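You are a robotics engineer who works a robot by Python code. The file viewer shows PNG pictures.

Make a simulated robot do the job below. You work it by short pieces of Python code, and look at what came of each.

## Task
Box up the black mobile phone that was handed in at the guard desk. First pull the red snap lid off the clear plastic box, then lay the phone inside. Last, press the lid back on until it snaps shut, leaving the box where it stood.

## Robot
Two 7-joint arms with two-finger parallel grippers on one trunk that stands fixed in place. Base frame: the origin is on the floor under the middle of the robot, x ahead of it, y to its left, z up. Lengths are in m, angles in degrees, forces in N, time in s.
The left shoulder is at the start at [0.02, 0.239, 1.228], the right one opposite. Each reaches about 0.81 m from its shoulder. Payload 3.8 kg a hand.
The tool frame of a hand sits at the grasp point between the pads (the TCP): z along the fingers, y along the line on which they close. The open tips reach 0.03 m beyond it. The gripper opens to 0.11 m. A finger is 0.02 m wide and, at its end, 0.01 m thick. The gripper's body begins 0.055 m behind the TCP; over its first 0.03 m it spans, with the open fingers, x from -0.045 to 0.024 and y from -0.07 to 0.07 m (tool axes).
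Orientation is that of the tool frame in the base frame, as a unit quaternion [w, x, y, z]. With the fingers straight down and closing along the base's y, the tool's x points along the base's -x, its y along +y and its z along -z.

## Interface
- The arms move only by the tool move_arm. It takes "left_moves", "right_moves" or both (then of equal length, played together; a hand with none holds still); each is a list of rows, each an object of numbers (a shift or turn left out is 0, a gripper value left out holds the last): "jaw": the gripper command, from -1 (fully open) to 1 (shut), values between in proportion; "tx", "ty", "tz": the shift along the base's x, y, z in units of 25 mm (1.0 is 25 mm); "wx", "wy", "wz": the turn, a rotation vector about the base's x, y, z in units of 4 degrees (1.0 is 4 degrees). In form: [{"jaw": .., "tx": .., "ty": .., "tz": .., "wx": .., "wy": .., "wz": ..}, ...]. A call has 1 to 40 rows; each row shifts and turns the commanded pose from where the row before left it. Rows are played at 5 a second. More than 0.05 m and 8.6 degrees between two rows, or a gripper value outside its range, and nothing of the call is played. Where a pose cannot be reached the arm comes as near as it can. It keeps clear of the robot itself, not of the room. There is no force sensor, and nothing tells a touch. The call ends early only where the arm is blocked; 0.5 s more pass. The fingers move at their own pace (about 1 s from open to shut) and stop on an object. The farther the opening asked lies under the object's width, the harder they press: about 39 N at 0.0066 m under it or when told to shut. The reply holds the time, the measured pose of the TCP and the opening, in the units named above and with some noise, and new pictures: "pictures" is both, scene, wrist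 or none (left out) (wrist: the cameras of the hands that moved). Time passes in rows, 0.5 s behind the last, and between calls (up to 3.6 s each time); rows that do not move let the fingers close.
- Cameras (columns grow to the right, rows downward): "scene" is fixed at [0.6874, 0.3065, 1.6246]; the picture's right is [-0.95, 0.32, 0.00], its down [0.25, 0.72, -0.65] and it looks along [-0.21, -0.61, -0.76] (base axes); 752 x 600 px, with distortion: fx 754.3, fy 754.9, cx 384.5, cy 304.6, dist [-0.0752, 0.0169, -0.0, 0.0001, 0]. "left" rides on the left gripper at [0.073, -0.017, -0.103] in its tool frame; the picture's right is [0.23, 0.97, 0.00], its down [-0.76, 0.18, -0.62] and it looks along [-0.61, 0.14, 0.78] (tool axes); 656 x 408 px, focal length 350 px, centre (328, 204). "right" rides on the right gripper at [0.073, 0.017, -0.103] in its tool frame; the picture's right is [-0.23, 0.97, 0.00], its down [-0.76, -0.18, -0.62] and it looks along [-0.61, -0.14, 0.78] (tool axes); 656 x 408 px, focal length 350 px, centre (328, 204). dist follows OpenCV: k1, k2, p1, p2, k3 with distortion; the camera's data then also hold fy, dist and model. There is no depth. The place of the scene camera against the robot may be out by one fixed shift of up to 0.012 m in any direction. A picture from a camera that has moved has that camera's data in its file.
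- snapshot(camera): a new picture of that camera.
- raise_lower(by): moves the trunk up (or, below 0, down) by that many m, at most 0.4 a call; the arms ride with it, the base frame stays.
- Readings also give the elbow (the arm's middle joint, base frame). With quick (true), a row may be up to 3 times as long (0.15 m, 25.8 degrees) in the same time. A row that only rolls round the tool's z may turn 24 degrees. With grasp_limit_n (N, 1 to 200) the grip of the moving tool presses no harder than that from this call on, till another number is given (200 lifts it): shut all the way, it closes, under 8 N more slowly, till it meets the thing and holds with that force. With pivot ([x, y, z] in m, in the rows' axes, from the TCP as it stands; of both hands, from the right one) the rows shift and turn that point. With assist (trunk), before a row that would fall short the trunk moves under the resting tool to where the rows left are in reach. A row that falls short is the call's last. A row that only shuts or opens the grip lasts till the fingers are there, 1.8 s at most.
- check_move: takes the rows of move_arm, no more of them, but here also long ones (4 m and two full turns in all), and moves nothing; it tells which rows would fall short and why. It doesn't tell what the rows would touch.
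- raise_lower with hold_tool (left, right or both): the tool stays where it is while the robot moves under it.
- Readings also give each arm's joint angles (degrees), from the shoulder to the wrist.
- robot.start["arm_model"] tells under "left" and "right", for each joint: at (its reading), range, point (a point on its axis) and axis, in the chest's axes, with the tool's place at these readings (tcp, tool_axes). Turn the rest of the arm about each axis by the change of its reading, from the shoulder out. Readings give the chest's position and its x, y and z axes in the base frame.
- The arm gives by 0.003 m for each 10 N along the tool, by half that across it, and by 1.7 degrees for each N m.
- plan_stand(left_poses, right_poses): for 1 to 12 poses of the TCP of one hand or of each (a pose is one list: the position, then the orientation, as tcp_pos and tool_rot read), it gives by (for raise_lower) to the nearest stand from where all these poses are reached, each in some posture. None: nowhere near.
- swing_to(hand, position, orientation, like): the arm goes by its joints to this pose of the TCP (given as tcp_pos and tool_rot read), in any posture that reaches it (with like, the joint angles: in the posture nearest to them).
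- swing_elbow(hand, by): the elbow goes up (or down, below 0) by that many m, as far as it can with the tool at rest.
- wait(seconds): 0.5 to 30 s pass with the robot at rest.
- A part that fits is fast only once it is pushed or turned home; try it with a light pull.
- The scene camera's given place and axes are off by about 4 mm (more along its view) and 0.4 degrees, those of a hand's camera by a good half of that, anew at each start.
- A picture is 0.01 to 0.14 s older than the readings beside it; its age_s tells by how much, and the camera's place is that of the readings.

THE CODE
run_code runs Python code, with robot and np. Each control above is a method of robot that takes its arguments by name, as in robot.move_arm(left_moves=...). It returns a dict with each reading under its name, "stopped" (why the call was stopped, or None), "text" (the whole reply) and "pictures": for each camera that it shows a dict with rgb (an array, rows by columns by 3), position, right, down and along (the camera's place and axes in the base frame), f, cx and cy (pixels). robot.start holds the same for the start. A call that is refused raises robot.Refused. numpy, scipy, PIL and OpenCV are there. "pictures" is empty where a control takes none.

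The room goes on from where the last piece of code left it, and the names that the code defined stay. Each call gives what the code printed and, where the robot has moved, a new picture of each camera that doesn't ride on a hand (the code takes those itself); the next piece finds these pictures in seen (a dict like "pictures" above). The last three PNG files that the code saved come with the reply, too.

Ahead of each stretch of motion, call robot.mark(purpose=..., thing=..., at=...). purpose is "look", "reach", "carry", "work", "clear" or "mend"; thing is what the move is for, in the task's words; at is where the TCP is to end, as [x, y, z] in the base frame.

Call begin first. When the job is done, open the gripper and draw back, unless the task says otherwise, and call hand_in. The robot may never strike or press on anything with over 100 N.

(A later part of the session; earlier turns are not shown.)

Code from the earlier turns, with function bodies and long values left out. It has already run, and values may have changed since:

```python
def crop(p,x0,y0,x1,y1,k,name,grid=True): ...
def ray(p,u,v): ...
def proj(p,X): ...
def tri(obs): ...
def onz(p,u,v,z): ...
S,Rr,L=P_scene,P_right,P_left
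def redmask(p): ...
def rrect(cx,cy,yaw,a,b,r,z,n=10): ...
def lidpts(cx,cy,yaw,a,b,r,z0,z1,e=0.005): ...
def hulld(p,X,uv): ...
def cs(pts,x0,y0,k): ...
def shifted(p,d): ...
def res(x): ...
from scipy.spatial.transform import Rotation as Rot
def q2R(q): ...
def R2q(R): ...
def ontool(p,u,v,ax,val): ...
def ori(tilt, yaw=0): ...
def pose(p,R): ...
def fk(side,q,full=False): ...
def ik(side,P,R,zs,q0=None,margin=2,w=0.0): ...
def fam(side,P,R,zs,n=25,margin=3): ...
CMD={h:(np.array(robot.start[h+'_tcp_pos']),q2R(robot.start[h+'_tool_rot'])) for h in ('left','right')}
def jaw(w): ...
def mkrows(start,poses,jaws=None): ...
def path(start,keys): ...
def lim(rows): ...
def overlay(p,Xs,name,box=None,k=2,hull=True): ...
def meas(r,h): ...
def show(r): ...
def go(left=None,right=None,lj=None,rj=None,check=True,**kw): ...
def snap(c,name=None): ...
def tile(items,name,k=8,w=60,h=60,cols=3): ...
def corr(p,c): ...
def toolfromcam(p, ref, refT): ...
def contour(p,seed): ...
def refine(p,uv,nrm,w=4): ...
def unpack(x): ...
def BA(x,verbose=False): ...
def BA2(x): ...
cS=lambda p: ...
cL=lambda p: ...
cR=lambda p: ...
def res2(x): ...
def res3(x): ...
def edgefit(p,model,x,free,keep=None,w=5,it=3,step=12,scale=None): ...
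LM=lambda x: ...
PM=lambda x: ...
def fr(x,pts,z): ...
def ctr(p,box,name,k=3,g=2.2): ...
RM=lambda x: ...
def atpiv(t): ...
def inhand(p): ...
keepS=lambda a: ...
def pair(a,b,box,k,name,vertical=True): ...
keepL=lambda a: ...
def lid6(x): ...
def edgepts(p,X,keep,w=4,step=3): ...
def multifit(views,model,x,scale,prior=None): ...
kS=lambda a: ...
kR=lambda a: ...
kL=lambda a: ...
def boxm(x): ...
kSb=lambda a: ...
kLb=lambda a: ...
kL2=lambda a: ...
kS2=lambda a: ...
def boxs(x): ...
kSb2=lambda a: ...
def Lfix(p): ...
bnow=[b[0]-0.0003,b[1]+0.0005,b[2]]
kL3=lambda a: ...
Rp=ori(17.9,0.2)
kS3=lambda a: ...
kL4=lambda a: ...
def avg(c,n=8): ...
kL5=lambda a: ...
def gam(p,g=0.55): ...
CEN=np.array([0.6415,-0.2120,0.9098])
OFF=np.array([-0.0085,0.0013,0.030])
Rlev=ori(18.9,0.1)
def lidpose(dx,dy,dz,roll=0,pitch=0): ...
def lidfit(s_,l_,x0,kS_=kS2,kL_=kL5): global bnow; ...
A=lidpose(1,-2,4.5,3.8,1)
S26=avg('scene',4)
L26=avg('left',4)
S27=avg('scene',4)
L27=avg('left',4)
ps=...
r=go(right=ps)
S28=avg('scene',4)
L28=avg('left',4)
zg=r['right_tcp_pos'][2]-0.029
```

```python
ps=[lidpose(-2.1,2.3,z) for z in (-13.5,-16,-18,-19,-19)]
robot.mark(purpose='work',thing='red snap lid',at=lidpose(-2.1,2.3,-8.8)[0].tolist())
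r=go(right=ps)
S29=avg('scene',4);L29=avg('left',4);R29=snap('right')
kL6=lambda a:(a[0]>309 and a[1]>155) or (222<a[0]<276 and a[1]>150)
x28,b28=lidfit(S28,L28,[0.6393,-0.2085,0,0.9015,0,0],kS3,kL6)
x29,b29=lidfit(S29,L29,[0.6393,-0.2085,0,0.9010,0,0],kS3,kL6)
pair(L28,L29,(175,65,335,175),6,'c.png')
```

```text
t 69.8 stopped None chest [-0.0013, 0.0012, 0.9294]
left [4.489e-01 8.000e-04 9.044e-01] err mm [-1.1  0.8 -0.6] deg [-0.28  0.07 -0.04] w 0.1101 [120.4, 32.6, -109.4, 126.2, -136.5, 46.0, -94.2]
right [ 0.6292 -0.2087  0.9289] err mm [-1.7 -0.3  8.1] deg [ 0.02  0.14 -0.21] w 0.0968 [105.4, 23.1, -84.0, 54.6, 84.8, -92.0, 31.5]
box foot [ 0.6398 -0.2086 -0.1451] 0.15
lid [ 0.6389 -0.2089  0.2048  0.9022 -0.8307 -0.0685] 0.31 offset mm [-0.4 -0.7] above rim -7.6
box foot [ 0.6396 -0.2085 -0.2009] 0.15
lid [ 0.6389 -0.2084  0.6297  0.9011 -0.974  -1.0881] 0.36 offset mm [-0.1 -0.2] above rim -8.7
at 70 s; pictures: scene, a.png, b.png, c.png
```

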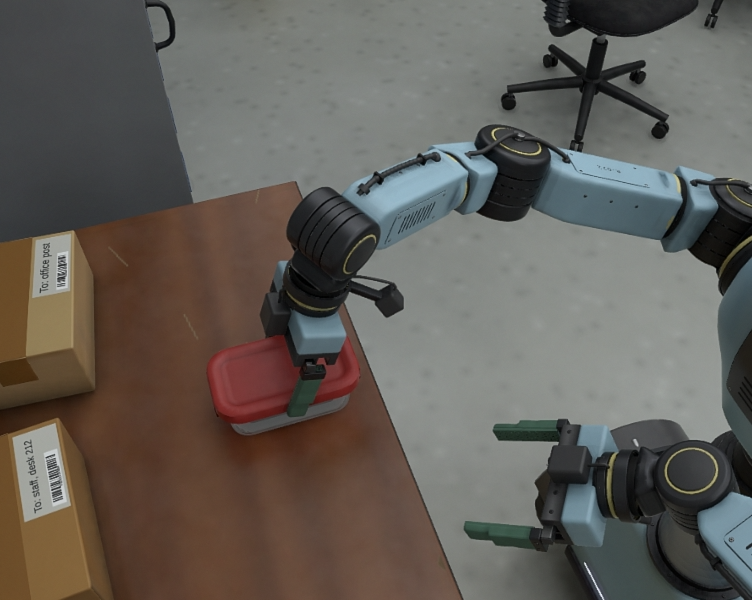

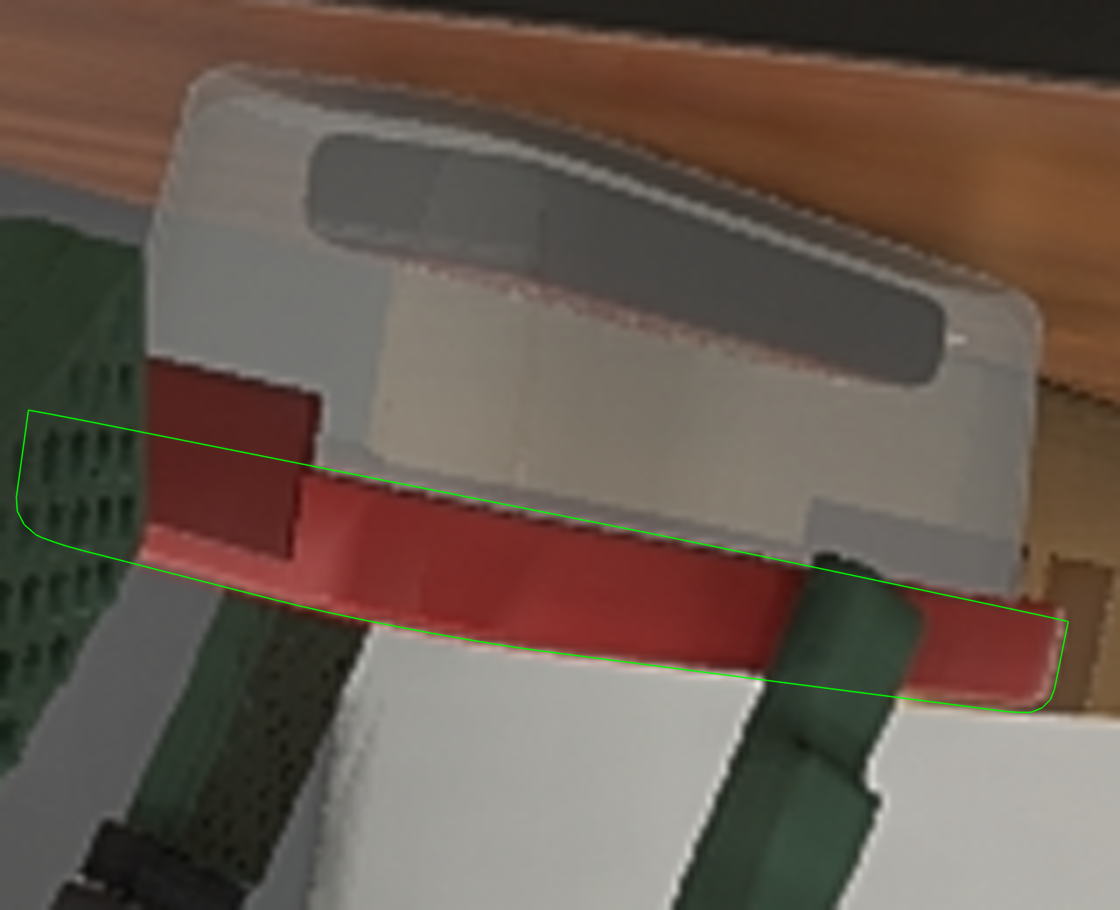

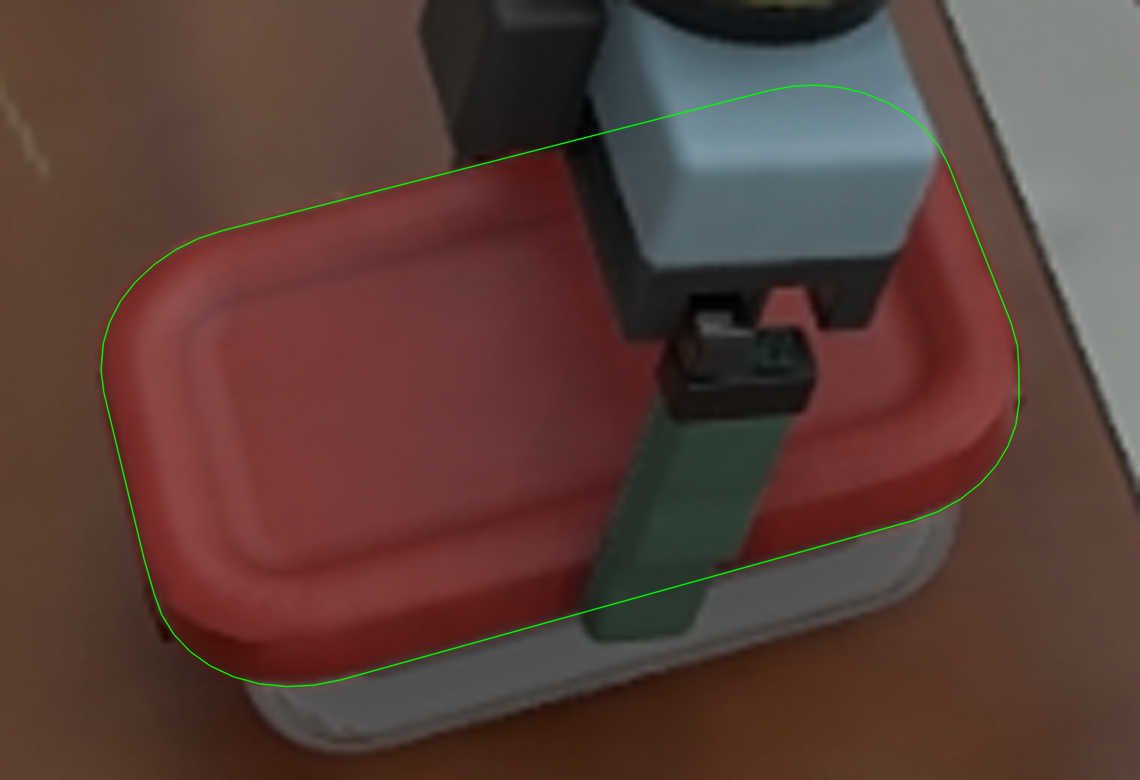

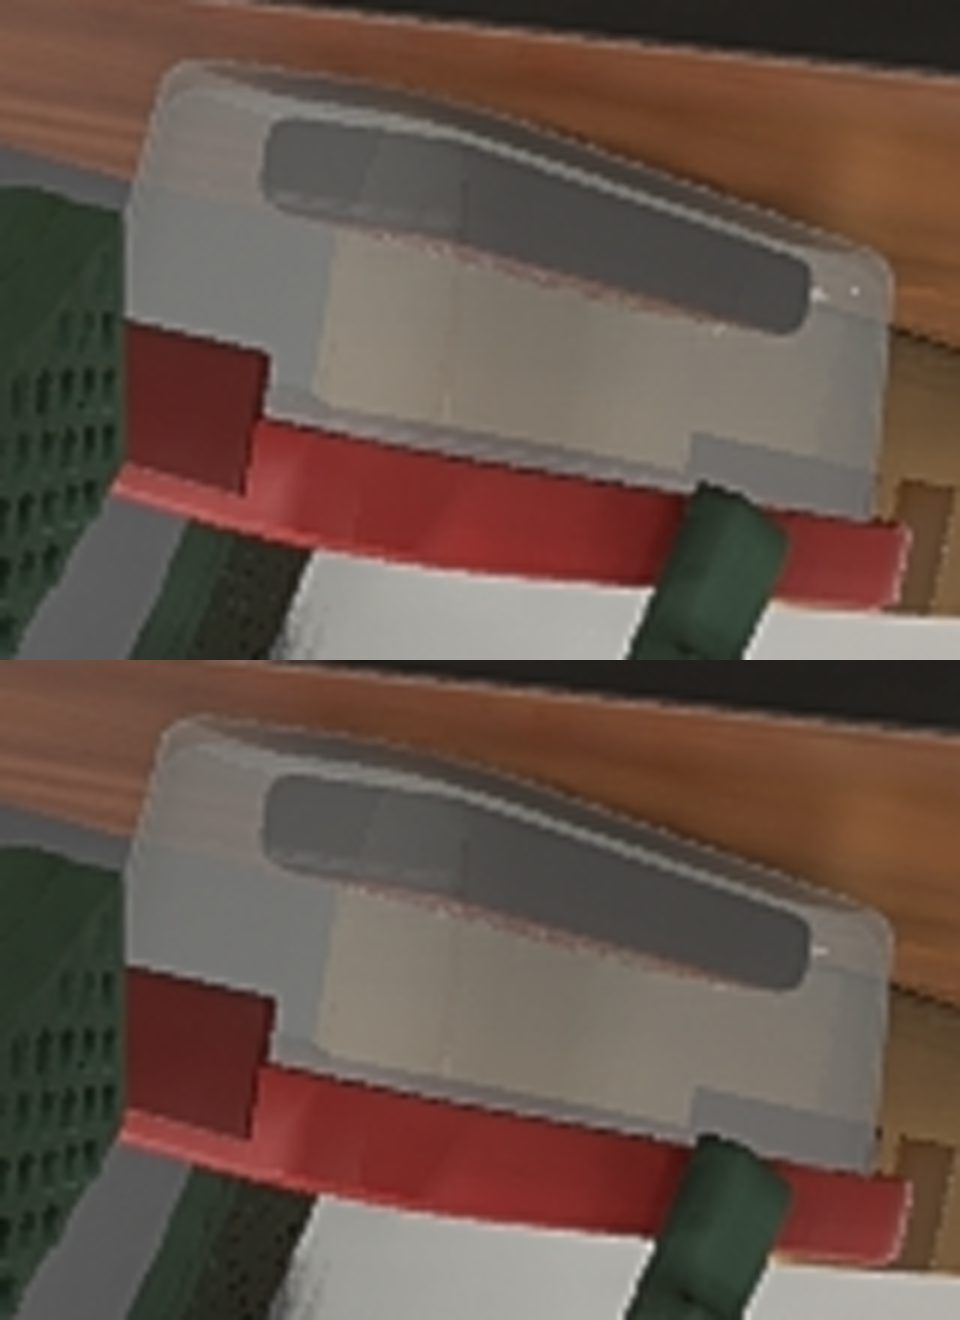

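```python
ps=[lidpose(-2.1,2.3,-14),lidpose(-2.1,2.3,-9),lidpose(-1.8,1.8,-5),lidpose(-1.2,0.5,-2.5)]
robot.mark(purpose='work',thing='red snap lid',at=ps[-1][0].tolist())
r=go(right=ps)
S30=avg('scene',4);L30=avg('left',4);R30=snap('right')
pair(L29,L30,(175,65,335,185),6,'c.png');pair(S29,S30,(190,310,380,445),5,'b.png')
```

```text
t 71.1 stopped None chest [-0.0001, 0.0009, 0.9292]
left [ 0.4503 -0.001   0.9043] err mm [ 0.3 -1.  -0.7] deg [-0.14  0.18  0.02] w 0.1101 [120.5, 32.6, -109.4, 126.2, -136.4, 46.0, -94.3]
right [ 0.6305 -0.2102  0.9362] err mm [-1.3  0.  -1.1] deg [ 0.02  0.48 -0.21] w 0.0968 [106.1, 22.1, -83.6, 52.4, 84.9, -93.1, 30.1]
at 71 s; pictures: scene, c.png, b.png
```

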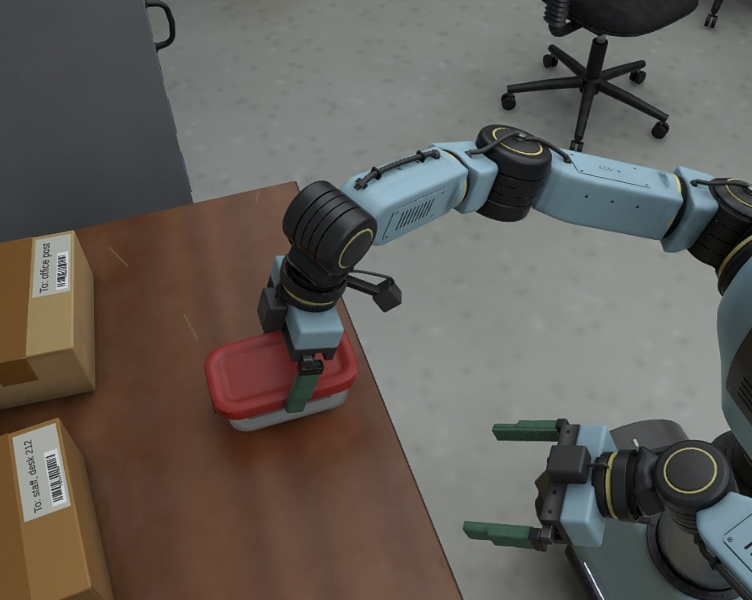

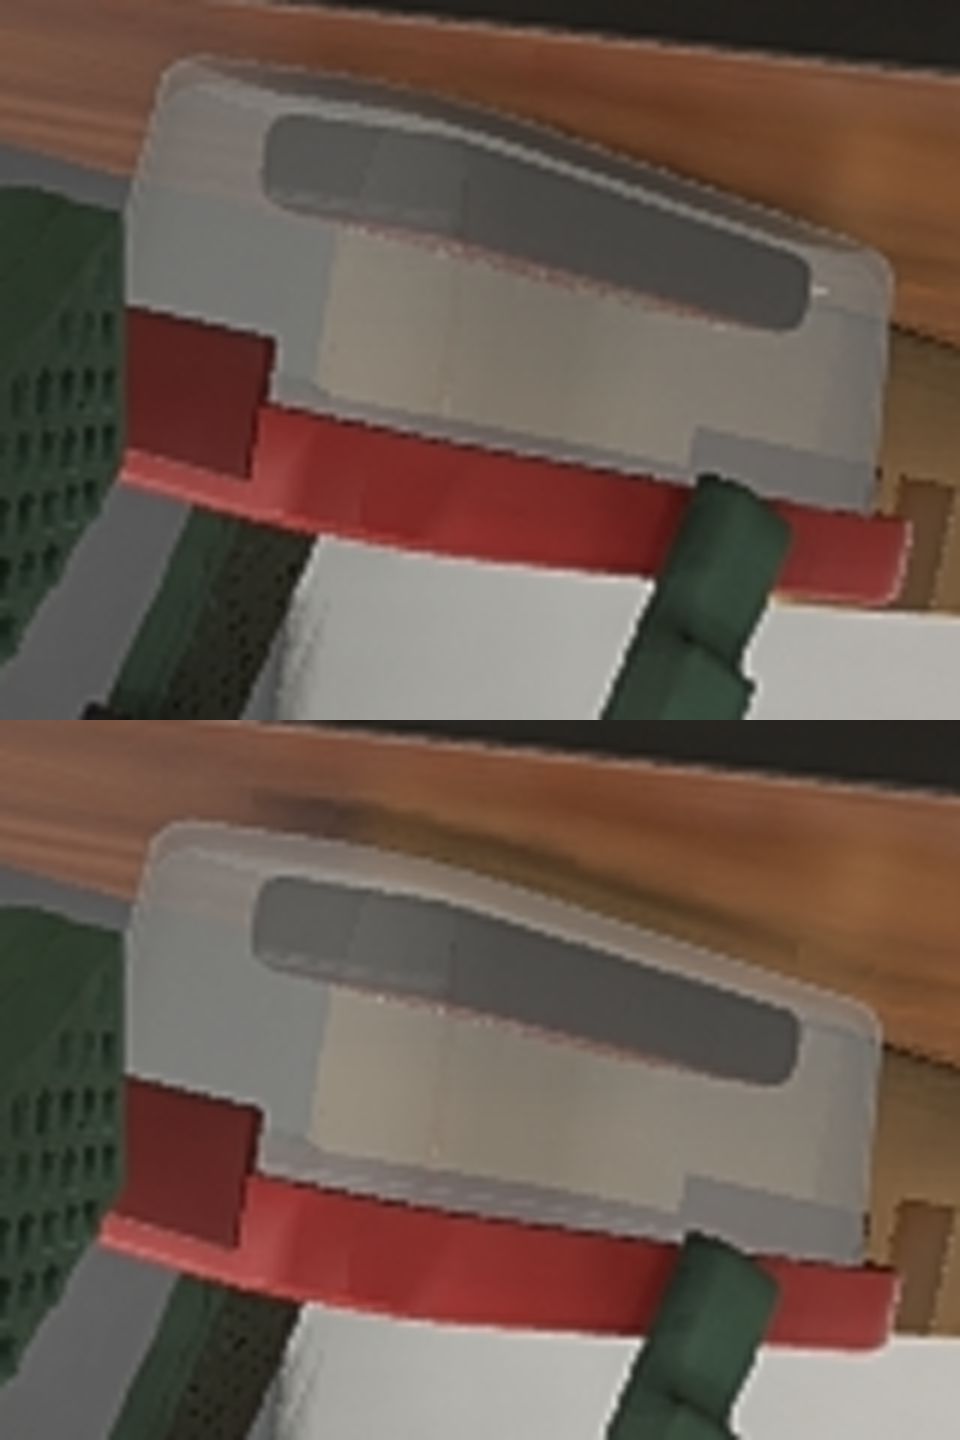

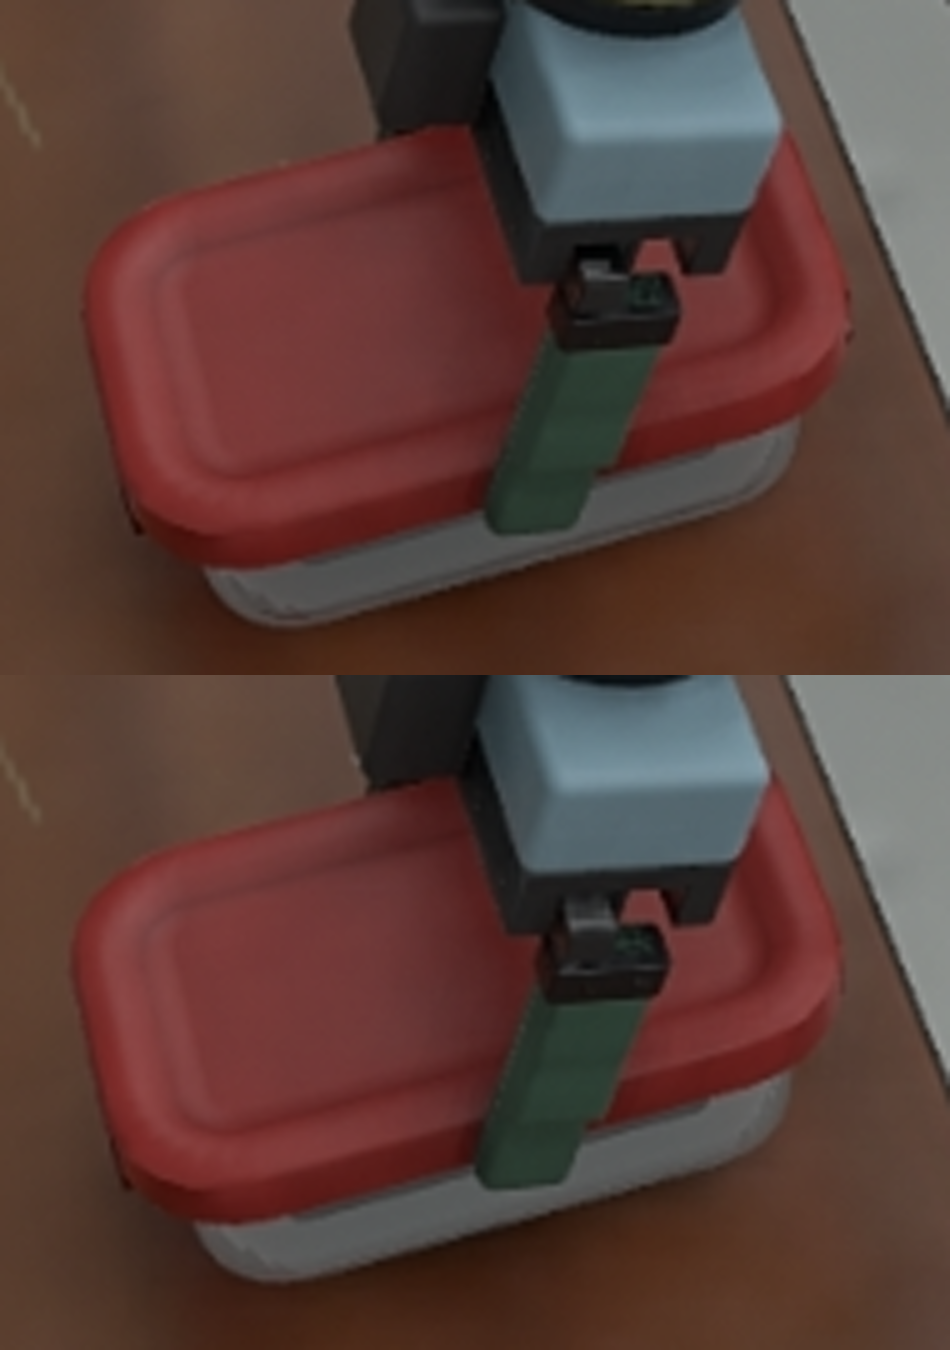

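```python
ps=[lidpose(-1.1,0.3,-5),lidpose(-1.1,0.3,-8),lidpose(-1.1,0.3,-10),lidpose(-1.1,0.3,-10.5)]
robot.mark(purpose='carry',thing='clear plastic box',at=ps[-1][0].tolist())
r=go(right=ps)
P0,Rc=CMD['right'];END=np.array([0.545,-0.27,1.03])
robot.mark(purpose='clear',thing='red snap lid',at=END.tolist())
r=go(right=[(P0,Rc)]*2,rj=[-1,-1],check=False)
if r['right_gripper_width']>0.107:
    r=go(right=path(CMD['right'],[(4,P0+[-0.008,0,0.042],Rc),(11,END,ori(26))]))
S31=avg('scene',4);L31=avg('left',4)
pair(S,S31,(190,310,380,445),5,'b.png');crop(L31,175,65,335,185,6,'c.png')
for n in ('S','S31'):
    b,sd=multifit([(cS(globals()[n]),kSb2,2)],boxs,[0.6405,-0.2107,0],[.001,.001,1])
    l,sd2=multifit([(cS(globals()[n]),kS,3)],lambda x:lid6([x[0],x[1],x[2],0.9015,0,0]),[0.640,-0.2105,0],[.001,.001,1]);print(n,'box',b.round(4),'lid',l.round(4))
```

```text
t 72.0 stopped None chest [-0.0002, 0.001, 0.9293]
left [ 4.501e-01 -8.000e-04  9.043e-01] err mm [ 0.1 -0.8 -0.7] deg [-0.14  0.18  0.02] w 0.1101 [120.4, 32.6, -109.4, 126.2, -136.4, 46.0, -94.3]
right [ 0.6305 -0.21    0.9298] err mm [-1.4  0.4  0.5] deg [-0.08  0.48 -0.34] w 0.0968 [105.3, 22.8, -83.5, 53.9, 84.6, -92.5, 30.9]
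t 72.8 stopped None chest [-0.0002, 0.0009, 0.9292]
left [ 0.4502 -0.001   0.9042] err mm [ 0.2 -1.  -0.8] deg [-0.14  0.18  0.02] w 0.1101 [120.4, 32.6, -109.4, 126.2, -136.4, 46.0, -94.3]
right [ 0.6296 -0.2094  0.9279] err mm [-2.3  1.  -1.4] deg [-0.08  0.48 -0.34] w 0.1099 [105.2, 22.9, -83.5, 54.1, 84.5, -92.4, 31.0]
t 75.3 stopped None chest [0.0001, 0.0002, 0.9285]
left [ 4.501e-01 -9.000e-04  9.042e-01] err mm [ 0.1 -0.9 -0.8] deg [-0.14  0.18  0.02] w 0.1101 [120.6, 32.6, -109.3, 126.2, -136.2, 45.9, -94.4]
right [ 0.5424 -0.2694  1.0314] err mm [-2.6  0.6  1.4] deg [-0.11 -0.02 -0.03] w 0.1099 [115.6, 40.3, -79.7, 78.4, 87.6, -99.9, 37.9]
S box [ 0.6405 -0.2107 -0.0907] lid [ 0.64   -0.2104  0.0514]
S31 box [ 0.6401 -0.2102 -0.1018] lid [ 0.6396 -0.2095 -0.1056]
at 75 s; pictures: scene, b.png, c.png
```

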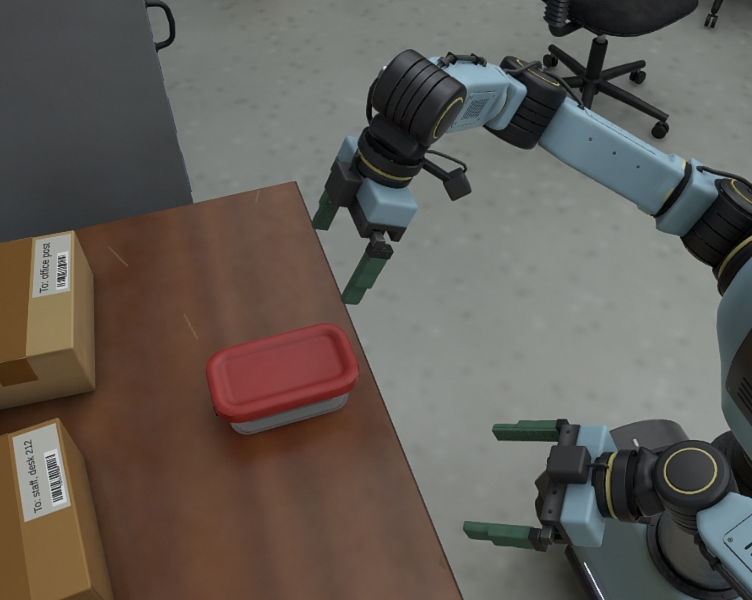

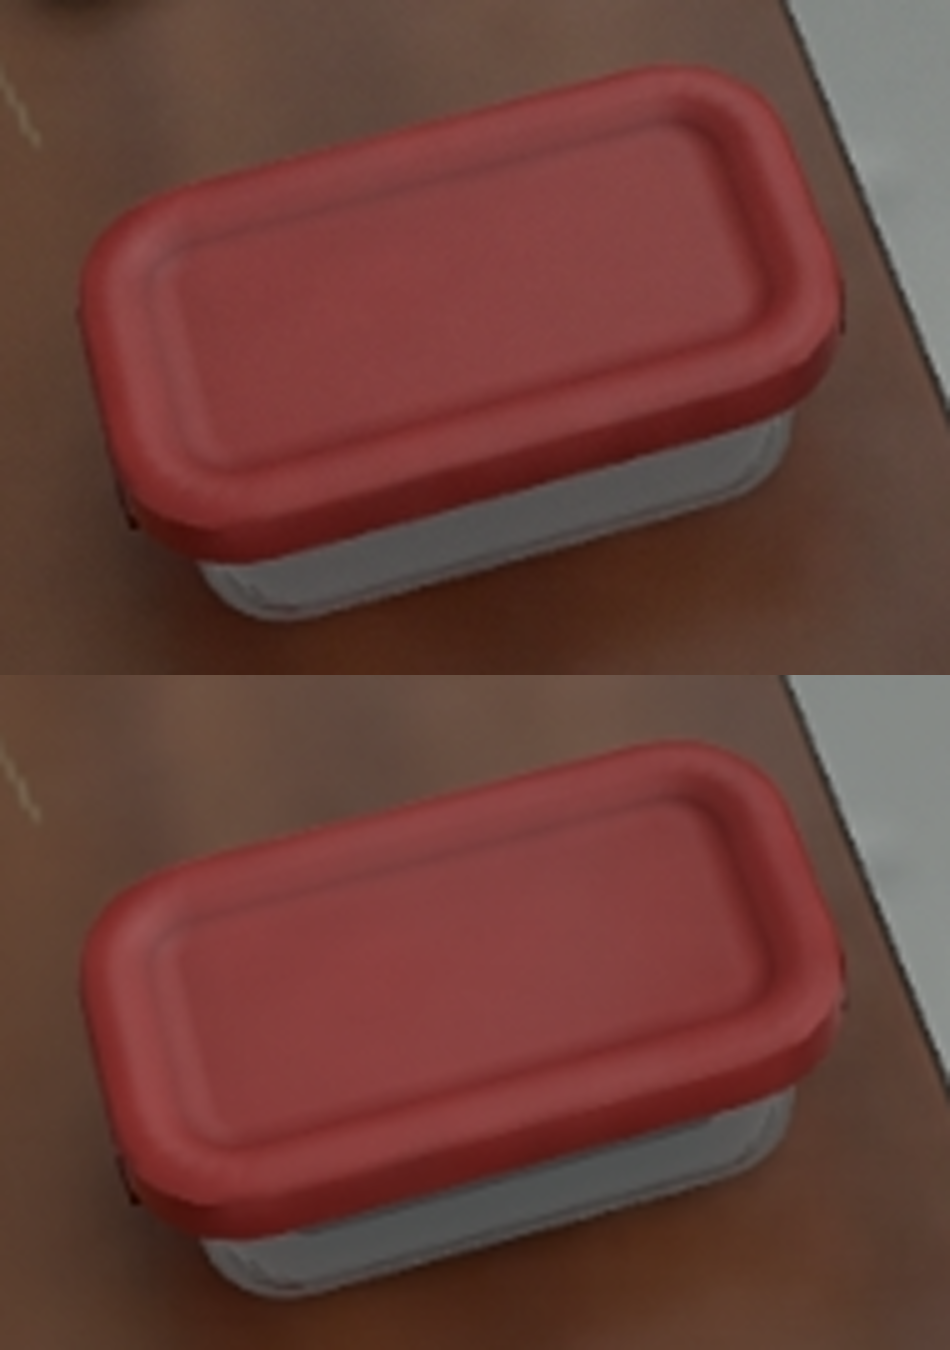

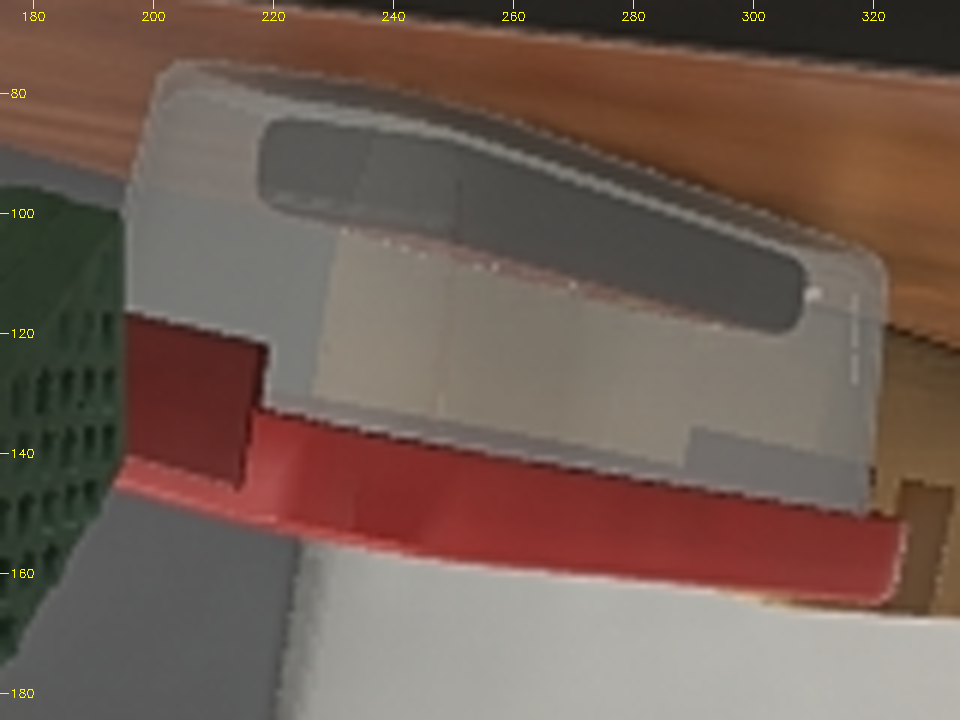

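Request:
hand_in()

```text
Handed in.
```

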